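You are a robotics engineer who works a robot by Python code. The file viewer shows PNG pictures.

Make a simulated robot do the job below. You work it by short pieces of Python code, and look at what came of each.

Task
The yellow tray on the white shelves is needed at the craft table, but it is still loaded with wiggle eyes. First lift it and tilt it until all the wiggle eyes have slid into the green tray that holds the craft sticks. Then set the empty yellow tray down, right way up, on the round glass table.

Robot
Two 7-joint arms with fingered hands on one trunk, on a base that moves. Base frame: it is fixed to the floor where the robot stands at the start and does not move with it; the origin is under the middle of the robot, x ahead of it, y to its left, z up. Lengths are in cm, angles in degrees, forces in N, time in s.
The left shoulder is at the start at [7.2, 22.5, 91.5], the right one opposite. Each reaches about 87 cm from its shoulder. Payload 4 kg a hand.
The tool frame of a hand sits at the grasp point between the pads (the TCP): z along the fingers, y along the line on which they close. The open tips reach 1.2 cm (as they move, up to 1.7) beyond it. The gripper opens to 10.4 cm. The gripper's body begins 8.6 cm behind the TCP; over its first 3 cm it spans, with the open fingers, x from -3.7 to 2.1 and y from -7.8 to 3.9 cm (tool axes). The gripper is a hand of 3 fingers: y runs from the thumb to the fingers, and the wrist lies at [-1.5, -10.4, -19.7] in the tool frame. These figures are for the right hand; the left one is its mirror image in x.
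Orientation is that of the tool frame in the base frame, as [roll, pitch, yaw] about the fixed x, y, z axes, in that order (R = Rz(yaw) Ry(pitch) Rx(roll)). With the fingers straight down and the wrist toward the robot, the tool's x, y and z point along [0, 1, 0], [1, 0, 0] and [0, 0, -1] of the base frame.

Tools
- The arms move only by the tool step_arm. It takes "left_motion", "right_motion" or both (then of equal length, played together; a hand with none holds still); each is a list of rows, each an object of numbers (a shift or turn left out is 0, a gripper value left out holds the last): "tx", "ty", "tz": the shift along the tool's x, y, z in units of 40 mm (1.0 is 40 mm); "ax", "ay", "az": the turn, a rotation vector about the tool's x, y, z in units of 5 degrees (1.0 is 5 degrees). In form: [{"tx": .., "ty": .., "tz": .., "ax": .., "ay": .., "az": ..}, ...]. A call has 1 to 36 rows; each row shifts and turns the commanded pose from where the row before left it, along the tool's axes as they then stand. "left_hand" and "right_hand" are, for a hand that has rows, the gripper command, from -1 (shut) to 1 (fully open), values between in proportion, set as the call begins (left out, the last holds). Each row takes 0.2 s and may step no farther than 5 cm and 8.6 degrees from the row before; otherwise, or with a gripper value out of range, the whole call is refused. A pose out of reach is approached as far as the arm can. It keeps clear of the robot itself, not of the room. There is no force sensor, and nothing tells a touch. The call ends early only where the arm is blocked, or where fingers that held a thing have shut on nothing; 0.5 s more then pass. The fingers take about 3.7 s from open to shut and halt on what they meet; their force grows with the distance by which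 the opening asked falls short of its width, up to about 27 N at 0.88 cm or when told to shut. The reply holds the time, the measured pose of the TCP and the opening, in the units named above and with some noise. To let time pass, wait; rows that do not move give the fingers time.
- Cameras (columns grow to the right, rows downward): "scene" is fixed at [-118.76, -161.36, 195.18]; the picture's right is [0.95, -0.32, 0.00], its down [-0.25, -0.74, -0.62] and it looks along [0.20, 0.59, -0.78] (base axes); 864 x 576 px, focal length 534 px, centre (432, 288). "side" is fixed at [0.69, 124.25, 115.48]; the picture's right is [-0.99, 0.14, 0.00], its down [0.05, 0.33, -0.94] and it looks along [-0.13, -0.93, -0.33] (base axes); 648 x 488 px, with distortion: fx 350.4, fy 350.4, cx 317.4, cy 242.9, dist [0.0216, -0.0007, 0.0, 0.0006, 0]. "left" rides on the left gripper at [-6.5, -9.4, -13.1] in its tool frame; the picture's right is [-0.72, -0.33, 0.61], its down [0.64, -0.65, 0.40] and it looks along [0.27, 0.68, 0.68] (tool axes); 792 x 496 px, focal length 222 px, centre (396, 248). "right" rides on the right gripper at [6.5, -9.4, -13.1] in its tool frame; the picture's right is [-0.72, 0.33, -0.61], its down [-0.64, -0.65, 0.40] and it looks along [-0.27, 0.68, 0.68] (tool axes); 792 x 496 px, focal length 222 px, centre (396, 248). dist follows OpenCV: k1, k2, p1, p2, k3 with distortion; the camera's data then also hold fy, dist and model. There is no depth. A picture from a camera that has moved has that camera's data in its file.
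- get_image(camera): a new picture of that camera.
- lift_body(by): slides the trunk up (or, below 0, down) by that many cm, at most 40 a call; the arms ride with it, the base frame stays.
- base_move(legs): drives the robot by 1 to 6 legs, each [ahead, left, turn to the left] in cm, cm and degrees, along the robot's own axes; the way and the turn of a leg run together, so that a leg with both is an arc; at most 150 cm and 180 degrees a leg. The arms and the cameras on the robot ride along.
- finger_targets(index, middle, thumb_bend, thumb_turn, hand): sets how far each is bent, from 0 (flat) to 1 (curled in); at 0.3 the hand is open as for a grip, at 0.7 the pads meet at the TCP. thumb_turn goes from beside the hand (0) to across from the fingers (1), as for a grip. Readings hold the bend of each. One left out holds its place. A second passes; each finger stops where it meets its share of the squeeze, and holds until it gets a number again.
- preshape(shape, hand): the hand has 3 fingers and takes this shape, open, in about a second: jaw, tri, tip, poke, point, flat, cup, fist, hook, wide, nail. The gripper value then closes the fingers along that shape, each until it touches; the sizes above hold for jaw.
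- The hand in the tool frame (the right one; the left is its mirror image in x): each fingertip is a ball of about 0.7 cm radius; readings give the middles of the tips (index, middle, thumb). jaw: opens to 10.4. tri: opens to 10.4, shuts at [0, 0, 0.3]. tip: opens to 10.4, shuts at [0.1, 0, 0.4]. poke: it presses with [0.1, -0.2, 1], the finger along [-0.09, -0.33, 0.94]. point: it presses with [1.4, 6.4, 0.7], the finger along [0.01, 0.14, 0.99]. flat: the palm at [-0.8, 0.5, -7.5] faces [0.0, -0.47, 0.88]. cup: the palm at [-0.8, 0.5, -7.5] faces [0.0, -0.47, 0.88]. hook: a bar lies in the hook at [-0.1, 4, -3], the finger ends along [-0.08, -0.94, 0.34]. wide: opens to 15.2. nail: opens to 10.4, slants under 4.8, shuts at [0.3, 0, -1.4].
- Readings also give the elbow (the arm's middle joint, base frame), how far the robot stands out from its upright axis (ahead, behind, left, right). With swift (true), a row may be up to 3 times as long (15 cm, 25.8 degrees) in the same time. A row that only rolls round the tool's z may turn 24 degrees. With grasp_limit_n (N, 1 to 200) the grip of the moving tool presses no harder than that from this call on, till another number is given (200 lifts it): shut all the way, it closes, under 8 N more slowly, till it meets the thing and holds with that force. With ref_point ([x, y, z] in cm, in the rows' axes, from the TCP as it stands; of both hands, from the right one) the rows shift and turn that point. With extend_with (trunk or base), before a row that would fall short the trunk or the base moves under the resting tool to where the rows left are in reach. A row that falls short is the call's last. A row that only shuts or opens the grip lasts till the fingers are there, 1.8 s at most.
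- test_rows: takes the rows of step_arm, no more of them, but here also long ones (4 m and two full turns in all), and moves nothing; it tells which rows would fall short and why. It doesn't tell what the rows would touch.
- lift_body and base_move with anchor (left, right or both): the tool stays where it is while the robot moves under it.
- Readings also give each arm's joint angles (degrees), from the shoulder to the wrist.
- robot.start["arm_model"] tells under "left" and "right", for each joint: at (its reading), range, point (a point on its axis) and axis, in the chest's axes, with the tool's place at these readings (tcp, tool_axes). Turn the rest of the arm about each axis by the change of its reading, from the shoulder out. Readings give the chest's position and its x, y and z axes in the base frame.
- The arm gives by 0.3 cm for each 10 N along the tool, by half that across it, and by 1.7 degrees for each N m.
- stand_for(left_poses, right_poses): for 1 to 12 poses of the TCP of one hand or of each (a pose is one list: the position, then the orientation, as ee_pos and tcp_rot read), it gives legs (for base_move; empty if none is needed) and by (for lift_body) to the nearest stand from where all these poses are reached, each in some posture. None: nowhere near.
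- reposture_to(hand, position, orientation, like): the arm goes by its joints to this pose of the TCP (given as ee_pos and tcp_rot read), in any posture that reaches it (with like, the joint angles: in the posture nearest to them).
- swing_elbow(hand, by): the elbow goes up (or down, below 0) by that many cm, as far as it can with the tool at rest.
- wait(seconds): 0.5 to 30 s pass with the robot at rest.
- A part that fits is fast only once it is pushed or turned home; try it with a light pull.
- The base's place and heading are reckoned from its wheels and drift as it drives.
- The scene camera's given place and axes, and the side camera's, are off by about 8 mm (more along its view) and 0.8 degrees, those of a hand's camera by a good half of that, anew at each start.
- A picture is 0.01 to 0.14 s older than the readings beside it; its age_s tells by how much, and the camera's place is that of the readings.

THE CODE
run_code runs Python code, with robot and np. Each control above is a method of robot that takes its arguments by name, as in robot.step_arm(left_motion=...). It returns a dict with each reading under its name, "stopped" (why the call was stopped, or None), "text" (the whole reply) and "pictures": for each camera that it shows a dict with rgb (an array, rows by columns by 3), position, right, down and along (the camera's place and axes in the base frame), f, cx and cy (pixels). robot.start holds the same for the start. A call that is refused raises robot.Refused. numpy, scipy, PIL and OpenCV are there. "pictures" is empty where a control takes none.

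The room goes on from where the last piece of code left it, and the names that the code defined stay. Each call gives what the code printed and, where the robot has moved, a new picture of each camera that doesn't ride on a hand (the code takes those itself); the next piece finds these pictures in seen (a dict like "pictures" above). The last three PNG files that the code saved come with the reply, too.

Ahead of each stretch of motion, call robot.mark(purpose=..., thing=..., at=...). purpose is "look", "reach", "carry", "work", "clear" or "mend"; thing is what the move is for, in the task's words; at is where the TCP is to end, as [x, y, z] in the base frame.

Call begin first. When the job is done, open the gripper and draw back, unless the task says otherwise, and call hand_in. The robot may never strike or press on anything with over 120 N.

Request:
begin()

```text
The code runs in /workdir/runs/start0.
time_s: 0.0
left_ee_pos: [46.01, 15.46, 61.06]
left_tcp_rot: [-179.9, 0.0, 89.9]
left_finger_gap: 10.38
left_shape: jaw
left_bend: [0.3, 0.3, 0.3, 0.97]
left_fingertips: [[-0.57, 5.83, 0.36], [1.09, 5.92, 0.38], [0.0, -5.93, 0.29]]
left_joint angles: [6.0, 11.6, -15.0, 133.7, 0.9, -100.9, 20.5]
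left_elbow: [13.3, 28.23, 60.47]
right_ee_pos: [49.76, -18.88, 62.97]
right_tcp_rot: [-179.9, 0.0, 90.1]
right_finger_gap: 10.37
right_shape: jaw
right_bend: [0.3, 0.3, 0.3, 0.97]
right_fingertips: [[0.62, 5.85, 0.33], [-1.1, 5.88, 0.35], [-0.03, -5.88, 0.22]]
right_joint angles: [11.2, 11.6, -6.2, 129.0, 6.0, -101.6, 14.8]
right_elbow: [16.61, -28.22, 61.47]
trunk travel left (down, up): [-33.0, 61.0]
robot x, y, heading: [0.2, 0.28, 0.0]
stands out: [57.3, 32.6, 34.4, 34.2]
chest position: [0.21, -0.04, 91.36]
chest axes: [[1.0, 0.0, -0.0018], [0.0, 1.0, 0.0001], [0.0018, -0.0001, 1.0]]
at 0 s; pictures: scene, side
```

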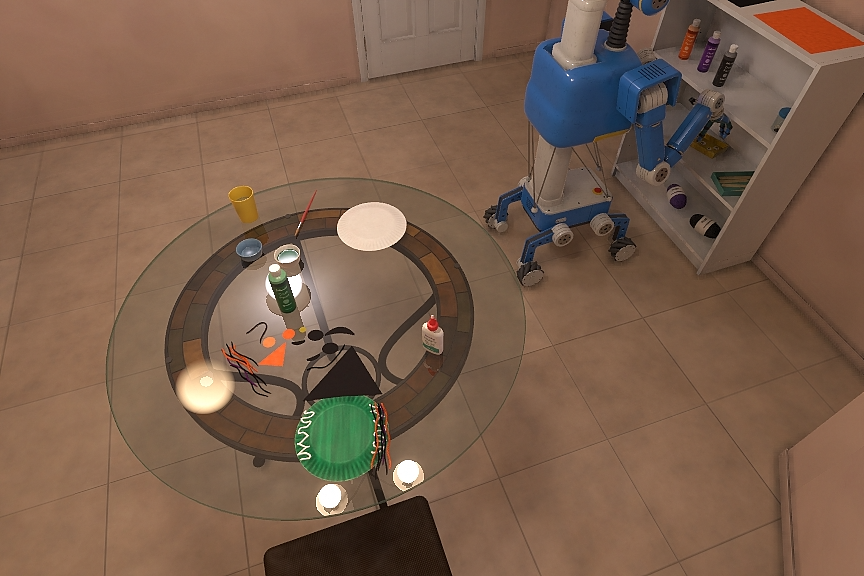

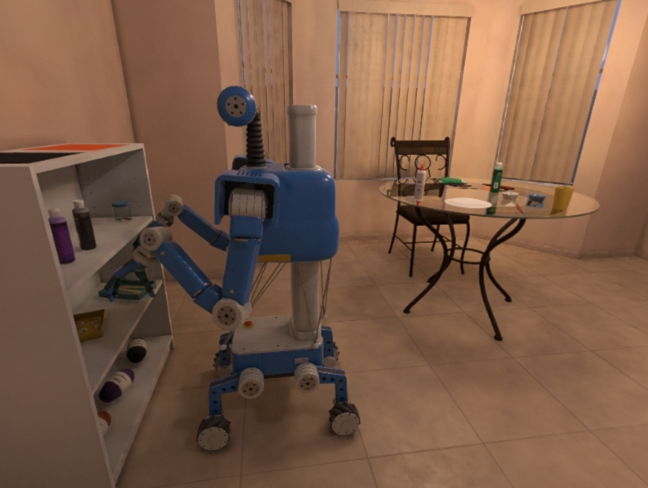

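```python
from PIL import Image
import cv2, json
print(robot.start.keys())
print(robot.start['arm_model'])
P={}
for c in ['left','right','scene','side']:
    r=robot.get_image(camera=c)
    P[c]=r['pictures'][c]
    print(c,{k:v for k,v in P[c].items() if k!='rgb'})
def sv(name,rgb,box=None,s=1,g=1.0):
    im=Image.fromarray(np.asarray(rgb).astype(np.uint8))
    if box: im=im.crop(box)
    if s!=1: im=im.resize((int(im.width*s),int(im.height*s)),Image.BICUBIC)
    if g!=1.0:
        a=np.asarray(im)/255.;im=Image.fromarray((a**g*255).astype(np.uint8))
    im.save(name)
sv('l.png',P['left']['rgb'],s=2,g=0.7)
sv('r.png',P['right']['rgb'],s=2,g=0.7)
sv('s.png',P['scene']['rgb'],(600,0,864,290),4,0.7)
```

```text
dict_keys(['stopped', 'text', 'time_s', 'left_ee_pos', 'left_tcp_rot', 'left_finger_gap', 'left_shape', 'left_bend', 'left_fingertips', 'left_joint angles', 'left_elbow', 'right_ee_pos', 'right_tcp_rot', 'right_finger_gap', 'right_shape', 'right_bend', 'right_fingertips', 'right_joint angles', 'right_elbow', 'trunk travel left (down, up)', 'robot x, y, heading', 'stands out', 'chest position', 'chest axes', 'pictures', 'arm_model'])
{'left': {'at': [6.02, 11.64, -15.03, 133.69, 0.9, -100.89, 20.48], 'range': [[-66.0, 170.0], [-23.0, 147.0], [-147.0, 147.0], [2.0, 144.0], [-164.0, 164.0], [-115.0, 115.0], [-172.0, 172.0]], 'point': [[6.84, 15.51, 0.1], [7.06, 22.5, 0.11], [8.08, 24.42, -9.24], [13.33, 28.05, -30.92], [21.88, 24.38, -25.71], [35.35, 16.91, -10.34], [38.68, 16.91, -14.73]], 'axis': [[0.0005, -0.9554, -0.2954], [0.9943, -0.031, 0.1019], [-0.1061, -0.2, 0.974], [-0.2673, -0.9378, -0.2217], [-0.6192, 0.3434, -0.7061], [-0.2789, -0.9368, -0.2111], [-0.6038, 0.0002, 0.7972]], 'slides': [False, False, False, False, False, False, False], 'tcp': [45.85, 15.39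, -30.04], 'tool_axes': [[0.0, 1.0, -0.0002], [1.0, 0.0, 0.0025], [0.0025, -0.0002, -1.0]]}, 'right': {'at': [11.2, 11.63, -6.23, 129.01, 6.0, -101.62, 14.8], 'range': [[-66.0, 170.0], [-23.0, 147.0], [-147.0, 147.0], [2.0, 144.0], [-164.0, 164.0], [-115.0, 115.0], [-172.0, 172.0]], 'point': [[6.84, -15.49, 0.1], [7.24, -22.48, 0.14], [9.11, -24.36, -9.09], [16.4, -28.27, -30.12], [25.18, -25.85, -24.55], [38.95, -20.4, -8.61], [42.28, -20.4, -13.0]], 'axis': [[-0.0005, -0.9553, 0.2956], [-0.9806, -0.0574, -0.1873], [0.195, -0.1961, -0.961], [0.1248, -0.9669, 0.2226], [0.6332, 0.2504, 0.7324], [0.204, -0.9668, 0.1542], [0.6039, 0.0003, -0.7971]], 'slides': [False, False, False, False, False, False, False], 'tcp': [49.45, -18.89, -28.31], 'tool_axes': [[-0.0004, 1.0, 0.0001], [1.0, 0.0004, 0.0026], [0.0026, 0.0001, -1.0]]}}
left {'position': array([36.77,  8.91, 74.28]), 'right': array([-0.327 , -0.7186, -0.6136]), 'down': array([-0.6528,  0.6414, -0.4032]), 'along': array([ 0.6834,  0.2687, -0.6788]), 'f': 222.1, 'cx': 396.0, 'cy': 248.0, 'age_s': 0.069}
right {'position': array([ 40.25, -12.42,  75.88]), 'right': array([ 0.3261, -0.7195,  0.6131]), 'down': array([-0.6528, -0.6405, -0.4044]), 'along': array([ 0.6837, -0.2683, -0.6787]), 'f': 222.1, 'cx': 396.0, 'cy': 248.0, 'age_s': 0.073}
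scene {'position': array([-118.76, -161.36,  195.18]), 'right': array([ 0.9459, -0.3244,  0.    ]), 'down': array([-0.2533, -0.7384, -0.625 ]), 'along': array([ 0.2028,  0.5911, -0.7807]), 'f': 533.7, 'cx': 432.0, 'cy': 288.0, 'age_s': 0.083}
side {'position': array([  0.69, 124.25, 115.48]), 'right': array([-0.9902,  0.1396,  0.    ]), 'down': array([ 0.0465,  0.3301, -0.9428]), 'along': array([-0.1316, -0.9336, -0.3333]), 'f': 350.4, 'cx': 317.4, 'cy': 242.9, 'fy': 350.4, 'dist': array([ 0.0216, -0.0007,  0.    ,  0.0006,  0.    ]), 'model': 'radial', 'age_s': 0.086}
at 0 s; pictures: l.png, r.png, s.png
```

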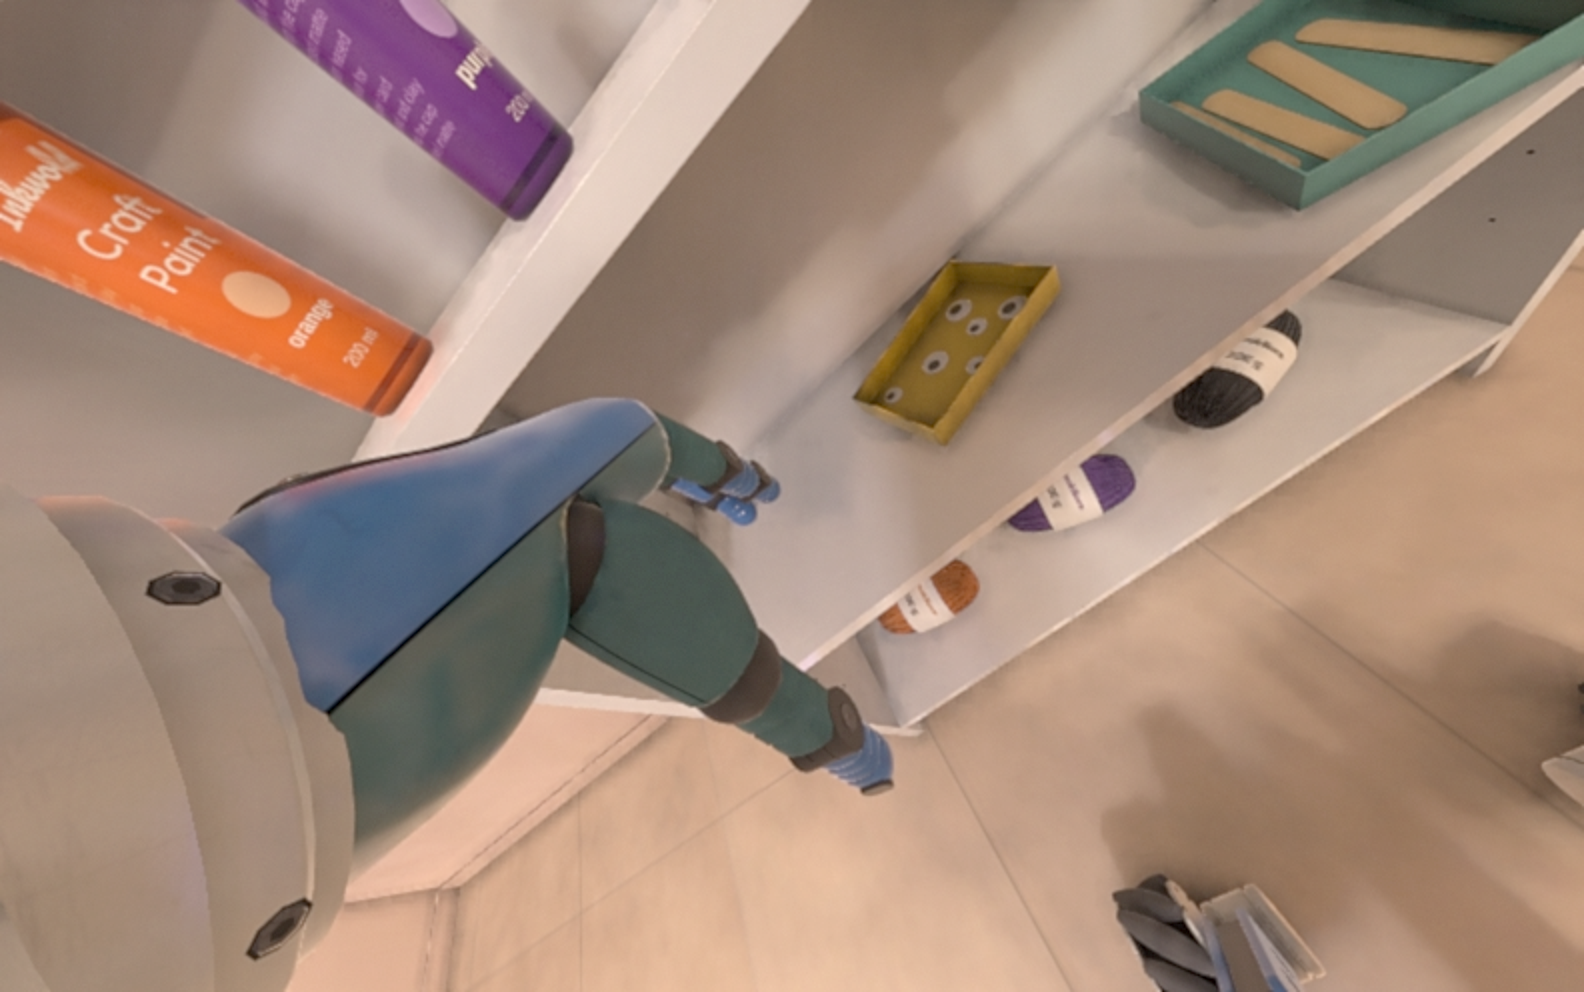

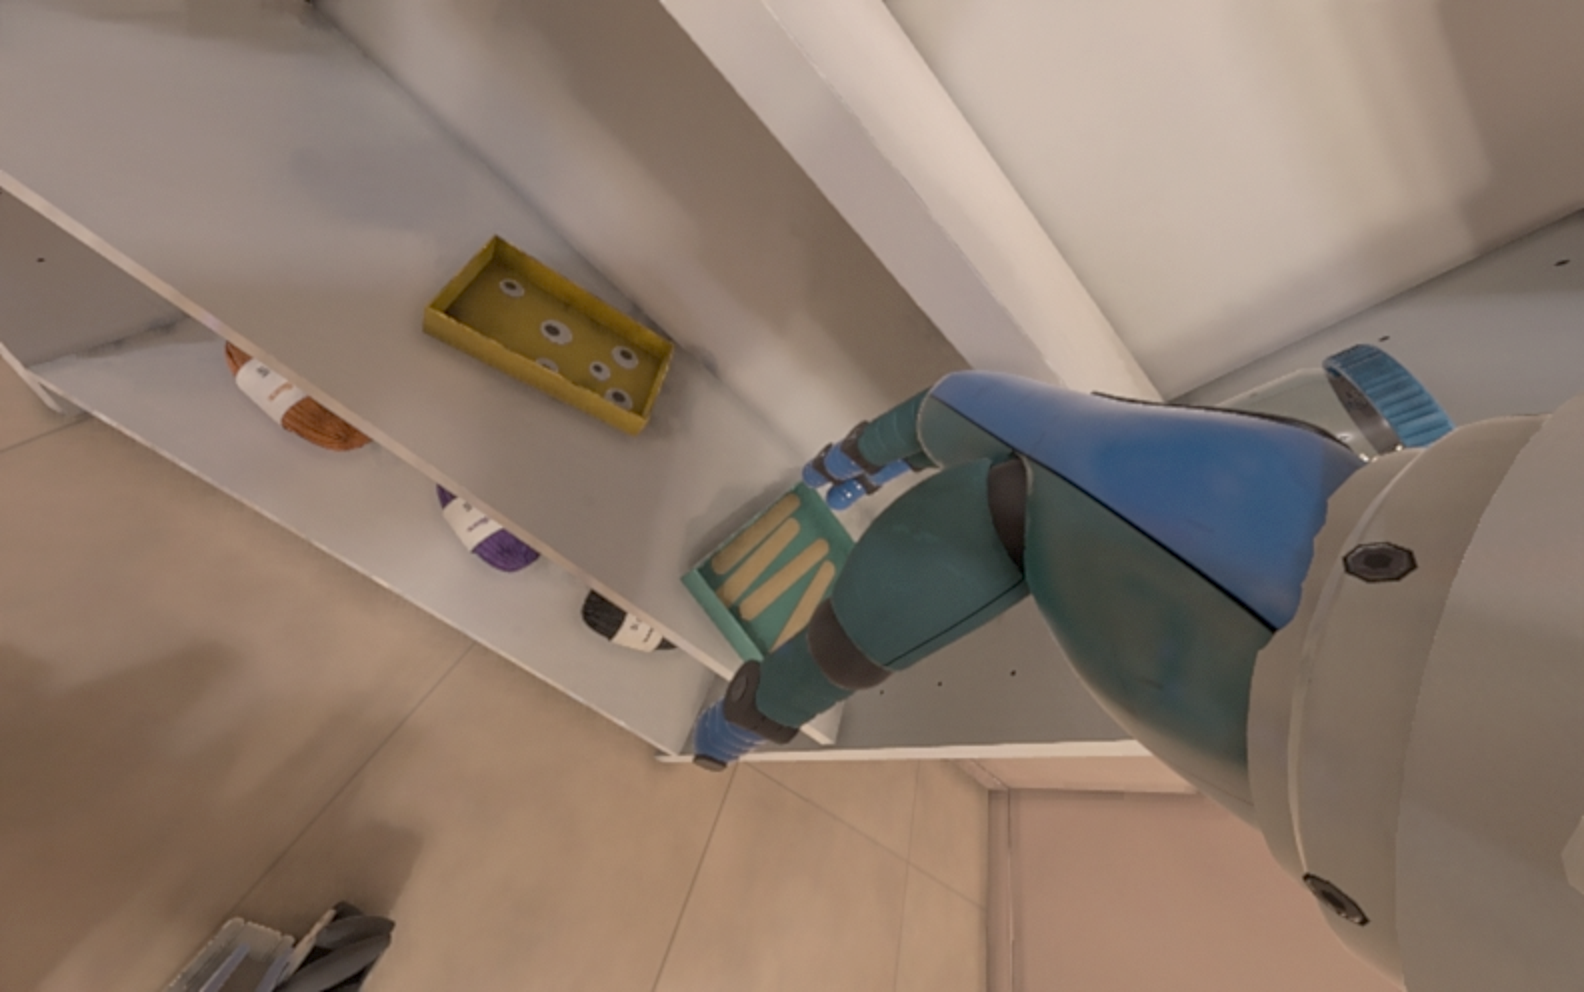

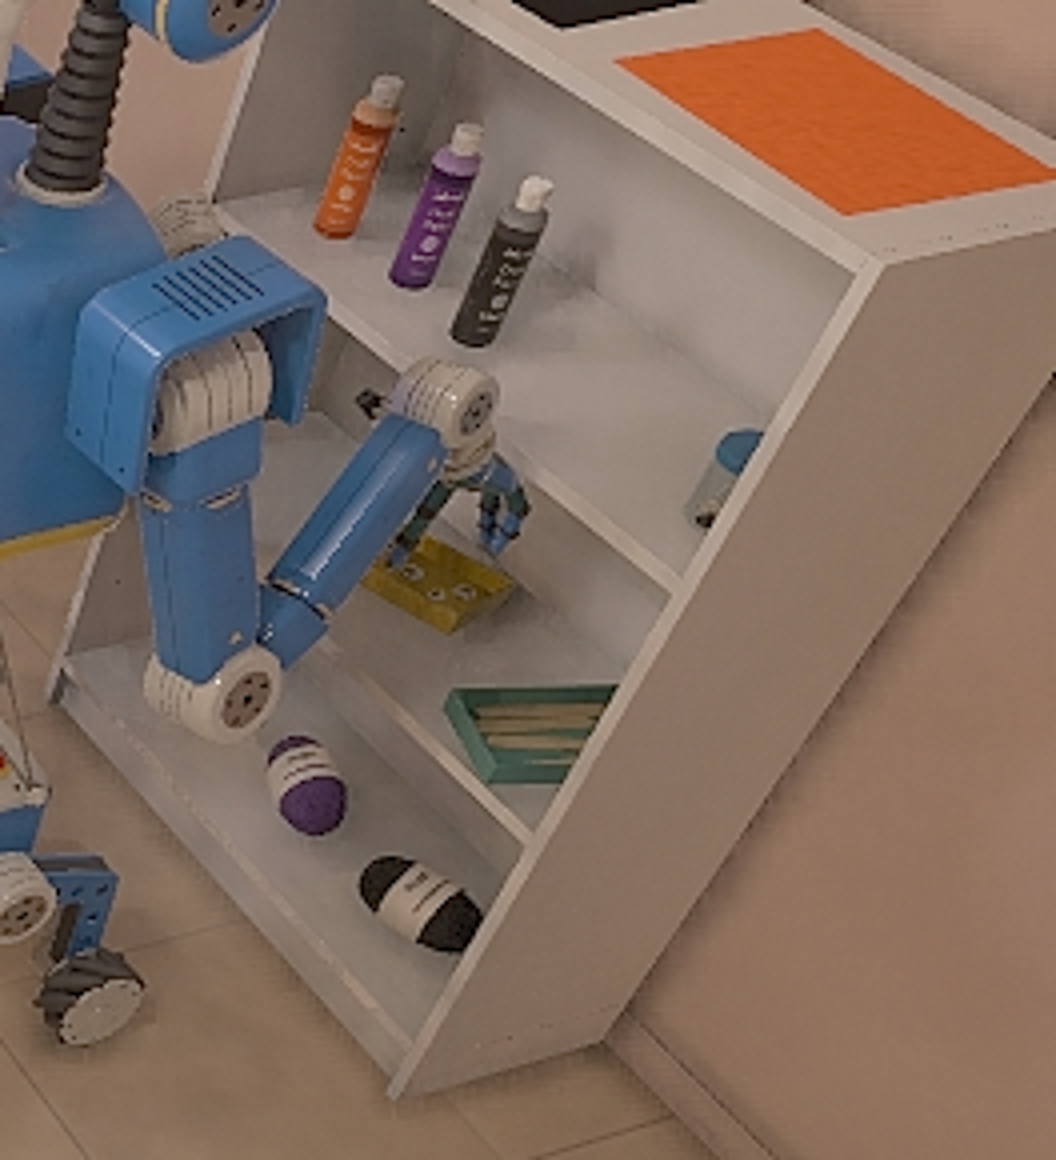

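```python
P0=dict(P)
sv('l.png',P['left']['rgb'],(410,115,550,235),8,0.7)
sv('r.png',P['right']['rgb'],(200,105,350,230),8,0.7)
sv('s.png',P['side']['rgb'],(0,130,220,488),4,0.6)
```

```text
at 0 s; pictures: l.png, r.png, s.png
```

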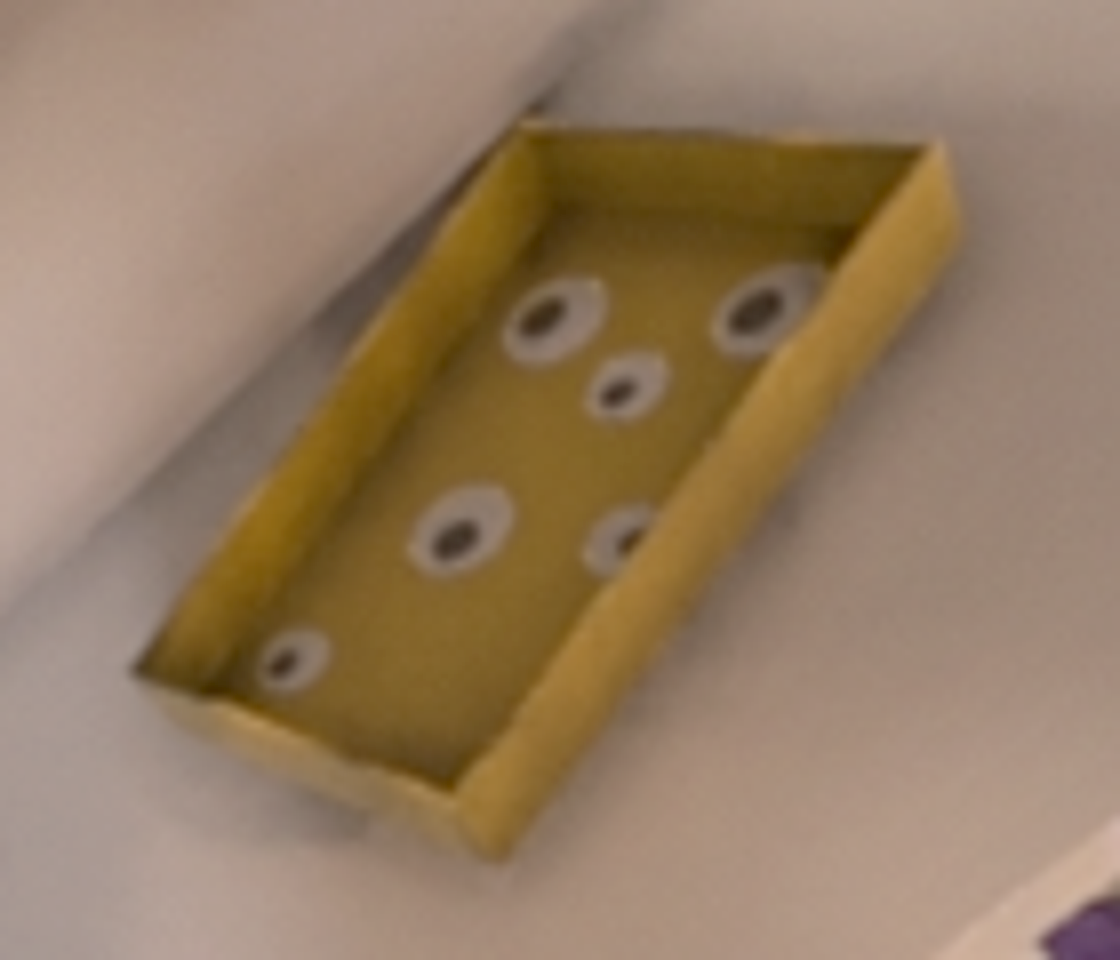

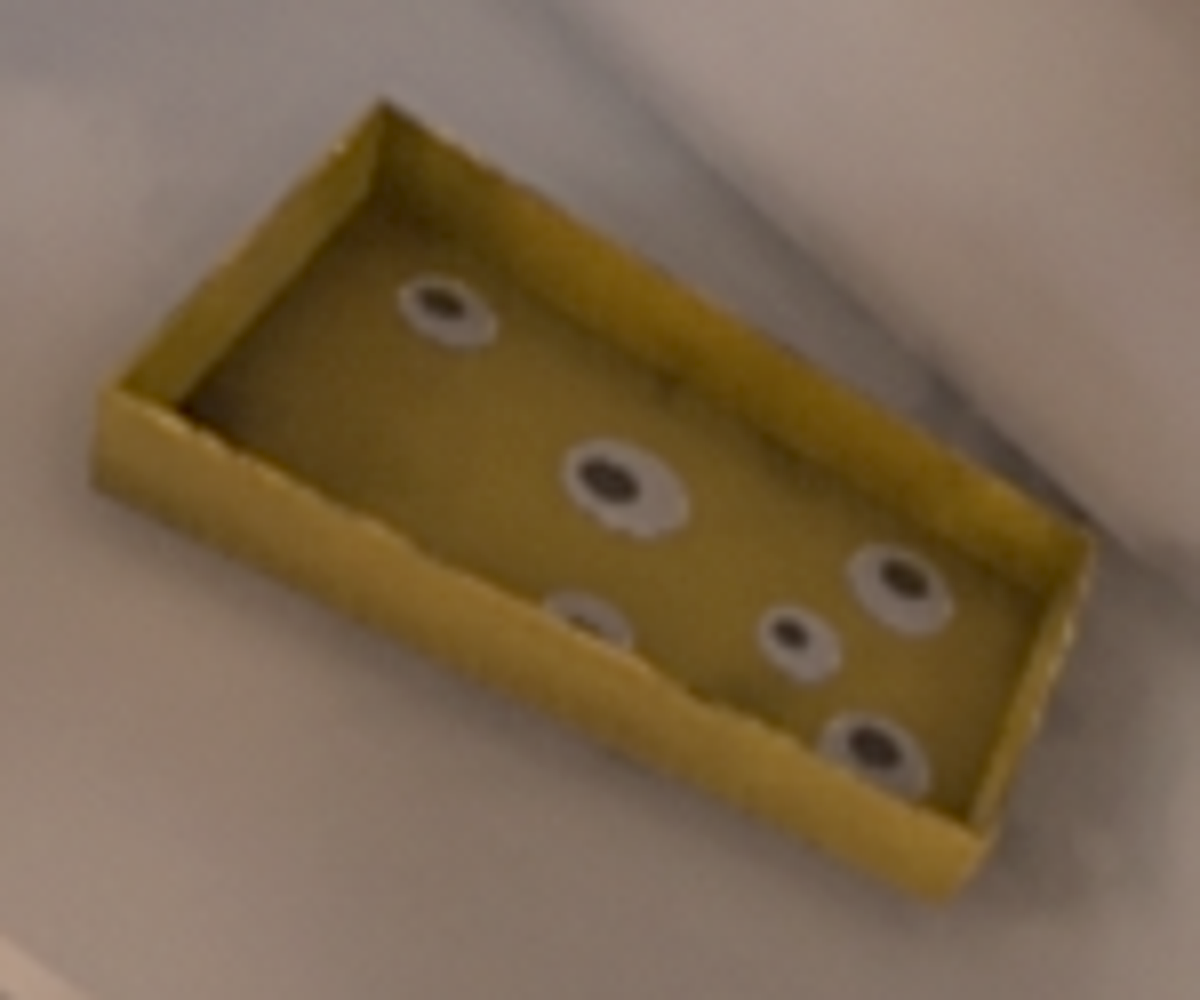

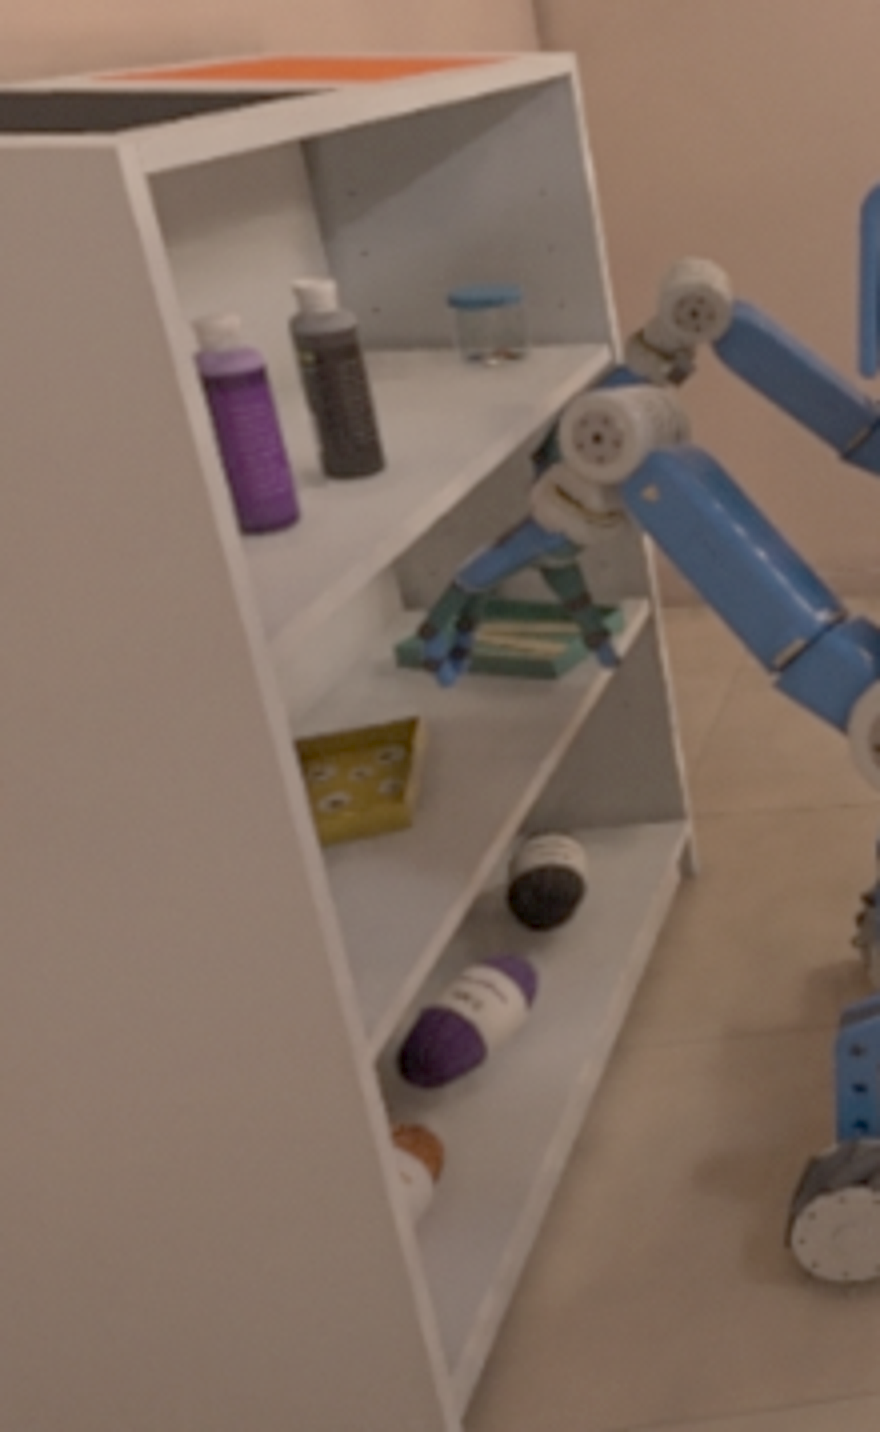

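```python
np.set_printoptions(precision=2,suppress=True,linewidth=160)
from scipy.spatial.transform import Rotation as Rot, Slerp
def ray(p,u,v):
    x=(u-p['cx'])/p['f'];y=(v-p['cy'])/p.get('fy',p['f'])
    if 'dist' in p:
        K=np.array([[p['f'],0,p['cx']],[0,p['fy'],p['cy']],[0,0,1.]])
        x,y=cv2.undistortPoints(np.array([[[u,v]]],float),K,np.array(p['dist']))[0,0]
    d=np.array(p['along'])+x*np.array(p['right'])+y*np.array(p['down'])
    return np.array(p['position'],float),d/np.linalg.norm(d)
def tri(*obs):
    A=np.zeros((3,3));b=np.zeros(3);rs=[]
    for p,u,v in obs:
        o,d=ray(p,u,v);M=np.eye(3)-np.outer(d,d);A+=M;b+=M@o;rs.append((o,M))
    X=np.linalg.solve(A,b)
    return X,np.array([np.linalg.norm(M@(X-o)) for o,M in rs])
def onp(p,u,v,val,ax=2):
    o,d=ray(p,u,v);return o+d*(val-o[ax])/d[ax]
def proj(p,X):
    X=np.atleast_2d(X)-np.array(p['position'])
    z=X@np.array(p['along']);x=X@np.array(p['right'])/z;y=X@np.array(p['down'])/z
    if 'dist' in p:
        k1,k2,p1,p2,k3=p['dist'];r2=x*x+y*y;k=1+k1*r2+k2*r2**2+k3*r2**3
        x,y=x*k+2*p1*x*y+p2*(r2+2*x*x),y*k+p1*(r2+2*y*y)+2*p2*x*y
    return np.stack([p['cx']+p['f']*x,p['cy']+p.get('fy',p['f'])*y],1)
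L,R_,SC,SD=P0['left'],P0['right'],P0['scene'],P0['side']
l=lambda u,v:(L,410+u/8,115+v/8); r=lambda u,v:(R_,200+u/8,105+v/8)
sd=lambda u,v:(SD,u/4,130+v/4); sc=lambda u,v:(SC,600+u/4,v/4)
pts={'back-left top':(l(133,672),r(385,98)),'back-right top':(l(522,122),r(1095,540)),'front-right top':(l(940,143),r(985,840)),'front-left top':(l(455,795),r(110,385)),
'front-left bot':(l(500,865),r(92,485)),'front-right bot':(l(962,228),r(940,905)),
'e1':(l(293,659),r(447,312)),'e2':(l(461,530),r(625,490)),'e3':(l(555,320),r(900,590)),'e4':(l(626,387),r(800,644))}
for k,v in pts.items(): print(k,*tri(*v))
print('side fr top',*tri(l(940,143),r(985,840),sd(422,716)))
print('scene fr bot',*tri(l(962,228),r(940,905),sc(450,634)))
l2=lambda u,v:(L,u/2,v/2); r2=lambda u,v:(R_,u/2,v/2)
print('green front-left top',*tri(l2(1303,175),r2(693,568)), *tri(l2(1303,175),r2(693,568),sc(455,688)))
print('green front-left bot',*tri(l2(1299,209),r2(682,580)))
print('green back-left top',*tri(l2(1140,91),r2(803,482)))
print('shelf upper right corner',*tri(sc(682,580),sd(610,347)))
print('shelf mid right corner',*tri(sc(530,836),sd(646,600)),*tri(sc(530,836),sd(646,600),r2(835,738)))
print('top right corner',*tri(sc(880,262),sd(576,54)))
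print('foot right',*tri(sc(394,1100),sd(695,876)))
sv('l.png',P['left']['rgb'],(550,0,792,130),6,0.7)
sv('r.png',P['right']['rgb'],(320,220,460,390),7,0.7)
sv('s.png',P['scene']['rgb'],(680,120,780,220),10,0.6)
```

```text
back-left top [73.   10.22 43.13] [0.06 0.06]
back-right top [78.05 -5.91 43.35] [0. 0.]
front-right top [67.78 -9.33 43.26] [0.13 0.13]
front-left top [62.56  6.73 43.41] [0.05 0.05]
front-left bot [62.54  6.89 40.5 ] [0.03 0.03]
front-right bot [67.79 -9.39 40.61] [0.02 0.02]
e1 [71.61  7.01 40.84] [0.02 0.02]
e2 [71.2   1.98 40.65] [0.02 0.02]
e3 [74.65 -3.34 40.65] [0. 0.]
e4 [71.16 -2.93 40.58] [0.01 0.01]
side fr top [66.83 -9.2  44.2 ] [0.38 0.33 0.26]
scene fr bot [ 70.95 -10.48  37.5 ] [0.66 1.5  1.17]
green front-left top [ 59.09 -20.33  42.99] [0.02 0.02] [ 61.18 -22.07  40.67] [0.62 1.26 1.24]
green front-left bot [ 59.29 -20.81  39.86] [0. 0.]
green back-left top [ 77.11 -26.03  42.64] [0.32 0.32]
shelf upper right corner [ 55.19 -44.71  72.28] [0.31 0.31]
shelf mid right corner [ 55.64 -44.43  39.64] [0.19 0.19] [ 55.97 -43.68  39.2 ] [0.54 0.84 0.99]
top right corner [ 54.02 -46.34 104.96] [0. 0.]
foot right [ 55.99 -46.23  -2.15] [0.67 0.67]
at 0 s; pictures: l.png, r.png, s.png
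```

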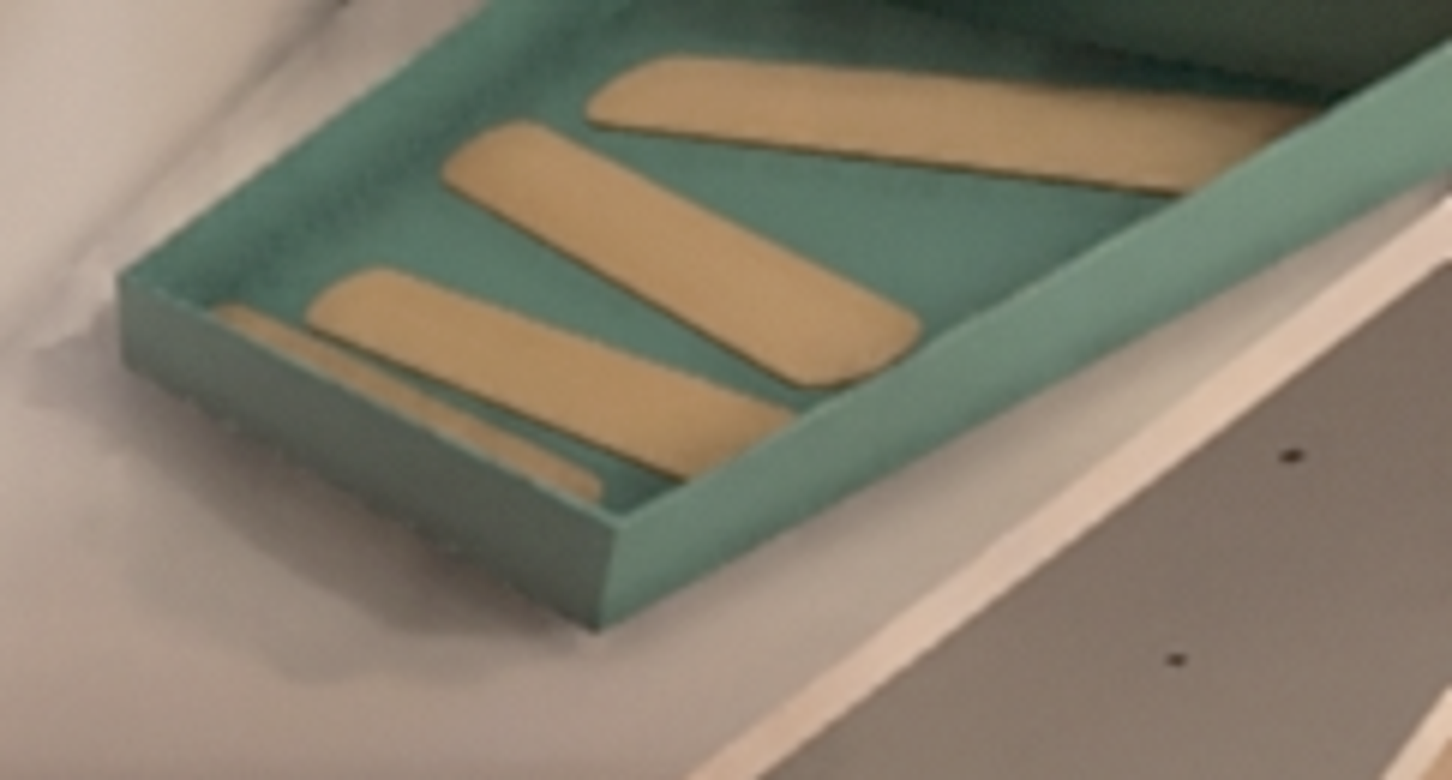

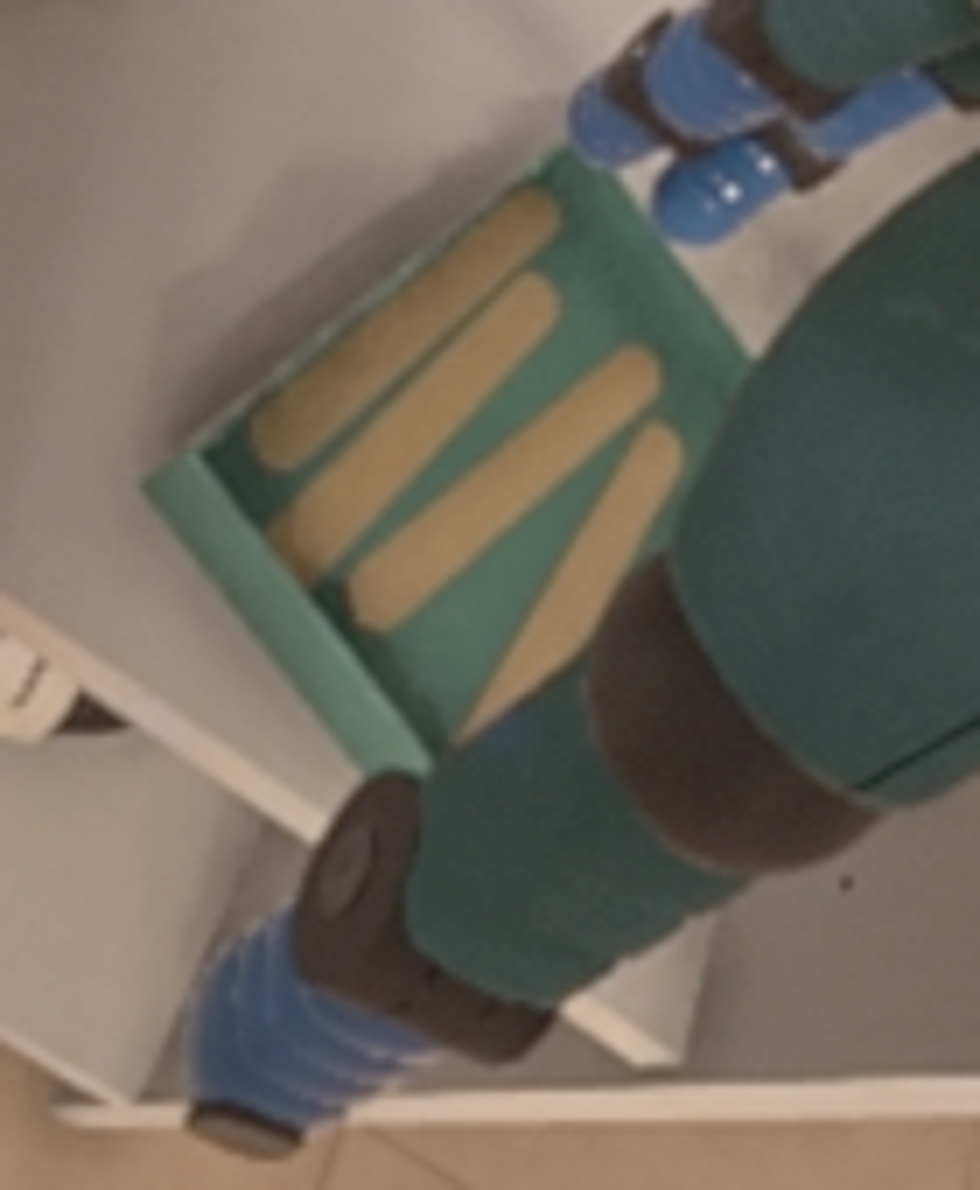

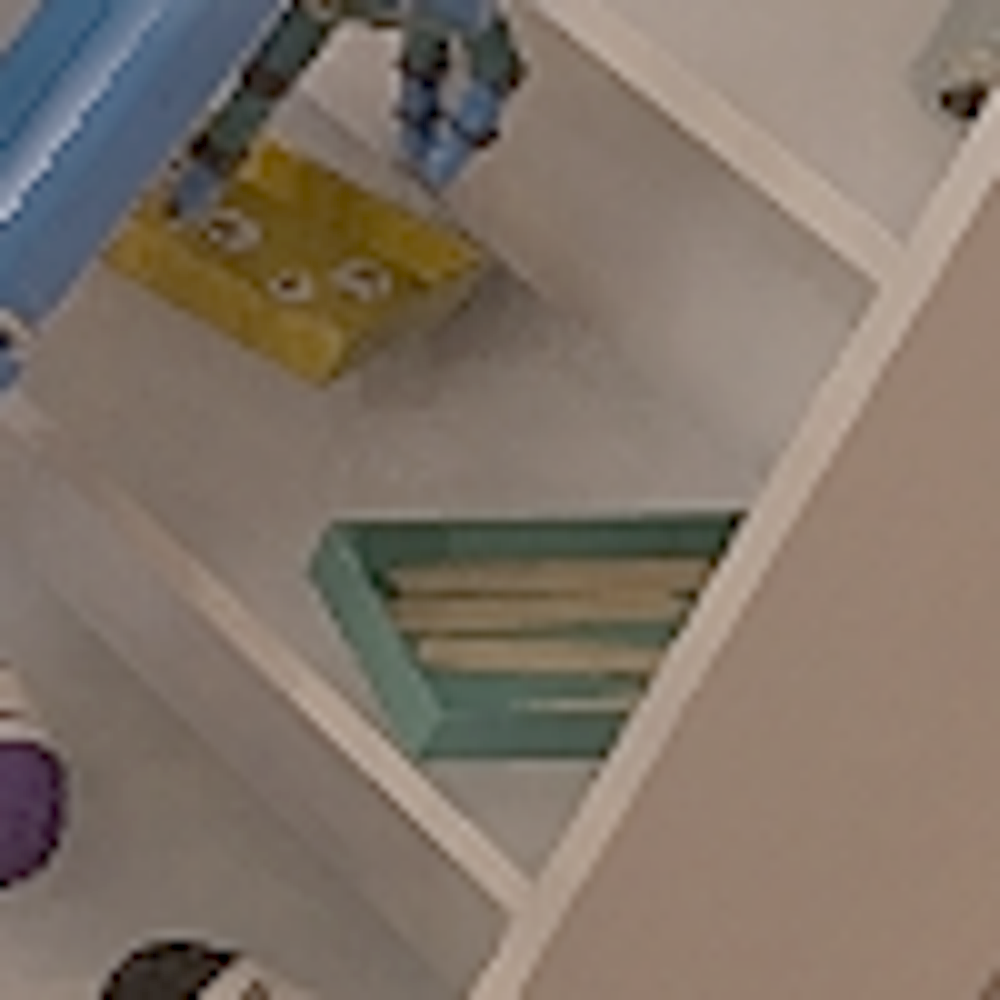

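```python
for z in (40.0,40.4):
    print('z',z)
    print(' front edge L',onp(L,550+690/6,775/6,z),onp(L,550+1450/6,195/6,z),onp(*l2(800,662),z))
    print(' front edge R',onp(*r2(0,170),z),onp(R_,320+0/7,220+592/7,z),onp(R_,320+684/7,220+1058/7,z))
    print(' back edge',onp(*r2(320,15),z),onp(*r2(560,235),z),onp(*r2(715,370),z),onp(*l2(1000,210),z),onp(*l2(1200,5),z))
g=lambda u,v:(R_,320+u/7,220+v/7); gl=lambda u,v:(L,550+u/6,v/6)
print('g FL top',*tri(gl(618,520),g(195,448)),'bot',*tri(gl(597,634),g(142,486)))
print('g BL top',*tri(gl(118,277),g(585,128)))
for z in (43.0,43.3):
  print('g rim',onp(*gl(618,520),z),onp(*gl(118,277),z),onp(*gl(490,0),z),onp(*gl(1450,40),z),onp(*g(195,448),z),onp(*g(435,760),z),onp(*g(750,355),z))
print('g right floor edge',onp(*gl(920,5),40.4),onp(*gl(1330,95),40.4))
s3=lambda u,v:(SC,680+u/10,120+v/10)
print('scene g',onp(*s3(335,522),43.1),onp(*s3(443,712),43.1),onp(*s3(308,570),40.1),onp(*s3(418,758),40.1),onp(*s3(325,388),40.3))
print('e5',onp(*l(628,540),40.65),'e6',onp(*l(770,310),40.65),onp(*r(875,760),40.65))
for x in (53.5,54,55):
    print('upper shelf',x,onp(*l2(805,0),x,0),onp(*l2(480,425),x,0),onp(*l2(715,0),x,0),onp(*l2(385,445),x,0),onp(*r2(660,0),x,0),onp(*r2(965,365),x,0),onp(*r2(765,0),x,0))
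sv('l.png',P['scene']['rgb'],(90,150,550,540),3,0.8)
sv('r.png',P['side']['rgb'],(360,120,620,360),5,0.7)
sv('s.png',P['side']['rgb'],(90,180,260,340),7,0.6)
```

```text
z 40.0
 front edge L [ 54.86 -17.94  40.  ] [ 55.   -31.65  40.  ] [54.45 29.12 40.  ]
 front edge R [54.39 23.69 40.  ] [ 54.94 -19.12  40.  ] [ 55.3  -41.95  40.  ]
 back edge [82.23 35.42 40.  ] [82.52 10.38 40.  ] [ 83.74 -10.38  40.  ] [ 82.89 -14.42  40.  ] [ 84.3  -38.43  40.  ]
z 40.4
 front edge L [ 54.65 -17.63  40.4 ] [ 54.79 -31.18  40.4 ] [54.25 28.88 40.4 ]
 front edge R [54.23 23.29 40.4 ] [ 54.77 -19.05  40.4 ] [ 55.13 -41.62  40.4 ]
 back edge [81.77 34.89 40.4 ] [82.05 10.13 40.4 ] [ 83.25 -10.4   40.4 ] [ 82.35 -14.14  40.4 ] [ 83.74 -37.88  40.4 ]
g FL top [ 59.18 -20.55  42.93] [0.1 0.1] bot [ 59.21 -20.64  39.89] [0.07 0.07]
g BL top [ 77.73 -26.18  42.6 ] [0.08 0.08]
g rim [ 59.01 -20.45  43.  ] [ 77.08 -25.68  43.  ] [ 74.65 -34.12  43.  ] [ 55.77 -31.16  43.  ] [ 59.26 -20.52  43.  ] [ 56.49 -29.77  43.  ] [ 74.61 -34.96  43.  ]
g rim [ 58.8  -20.17  43.3 ] [ 76.7  -25.35  43.3 ] [ 74.29 -33.7   43.3 ] [ 55.59 -30.77  43.3 ] [ 59.09 -20.45  43.3 ] [ 56.34 -29.61  43.3 ] [ 74.3  -34.75  43.3 ]
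g right floor edge [ 66.83 -36.28  40.4 ] [ 58.03 -33.39  40.4 ]
scene g [ 59.63 -24.58  43.1 ] [ 55.99 -36.62  43.1 ] [ 59.89 -24.27  40.1 ] [ 56.48 -36.3   40.1 ] [ 68.57 -13.87  40.3 ]
e5 [67.28 -0.15 40.65] e6 [69.81 -6.   40.65] [69.84 -6.02 40.65]
upper shelf 53.5 [53.5   3.32 71.34] [53.5  19.94 71.26] [53.5   5.23 72.89] [53.5  22.41 73.17] [53.5  -5.77 71.76] [ 53.5  -17.17  71.64] [53.5  -7.75 73.36]
upper shelf 54 [54.    3.16 71.25] [54.   20.27 71.17] [54.    5.12 72.85] [54.   22.81 73.14] [54.   -5.52 71.6 ] [ 54.   -17.35  71.49] [54.   -7.58 73.27]
upper shelf 55 [55.    2.82 71.08] [55.   20.93 70.99] [55.    4.9  72.76] [55.   23.62 73.07] [55.   -5.01 71.29] [ 55.   -17.71  71.17] [55.   -7.22 73.08]
at 0 s; pictures: l.png, r.png, s.png
```

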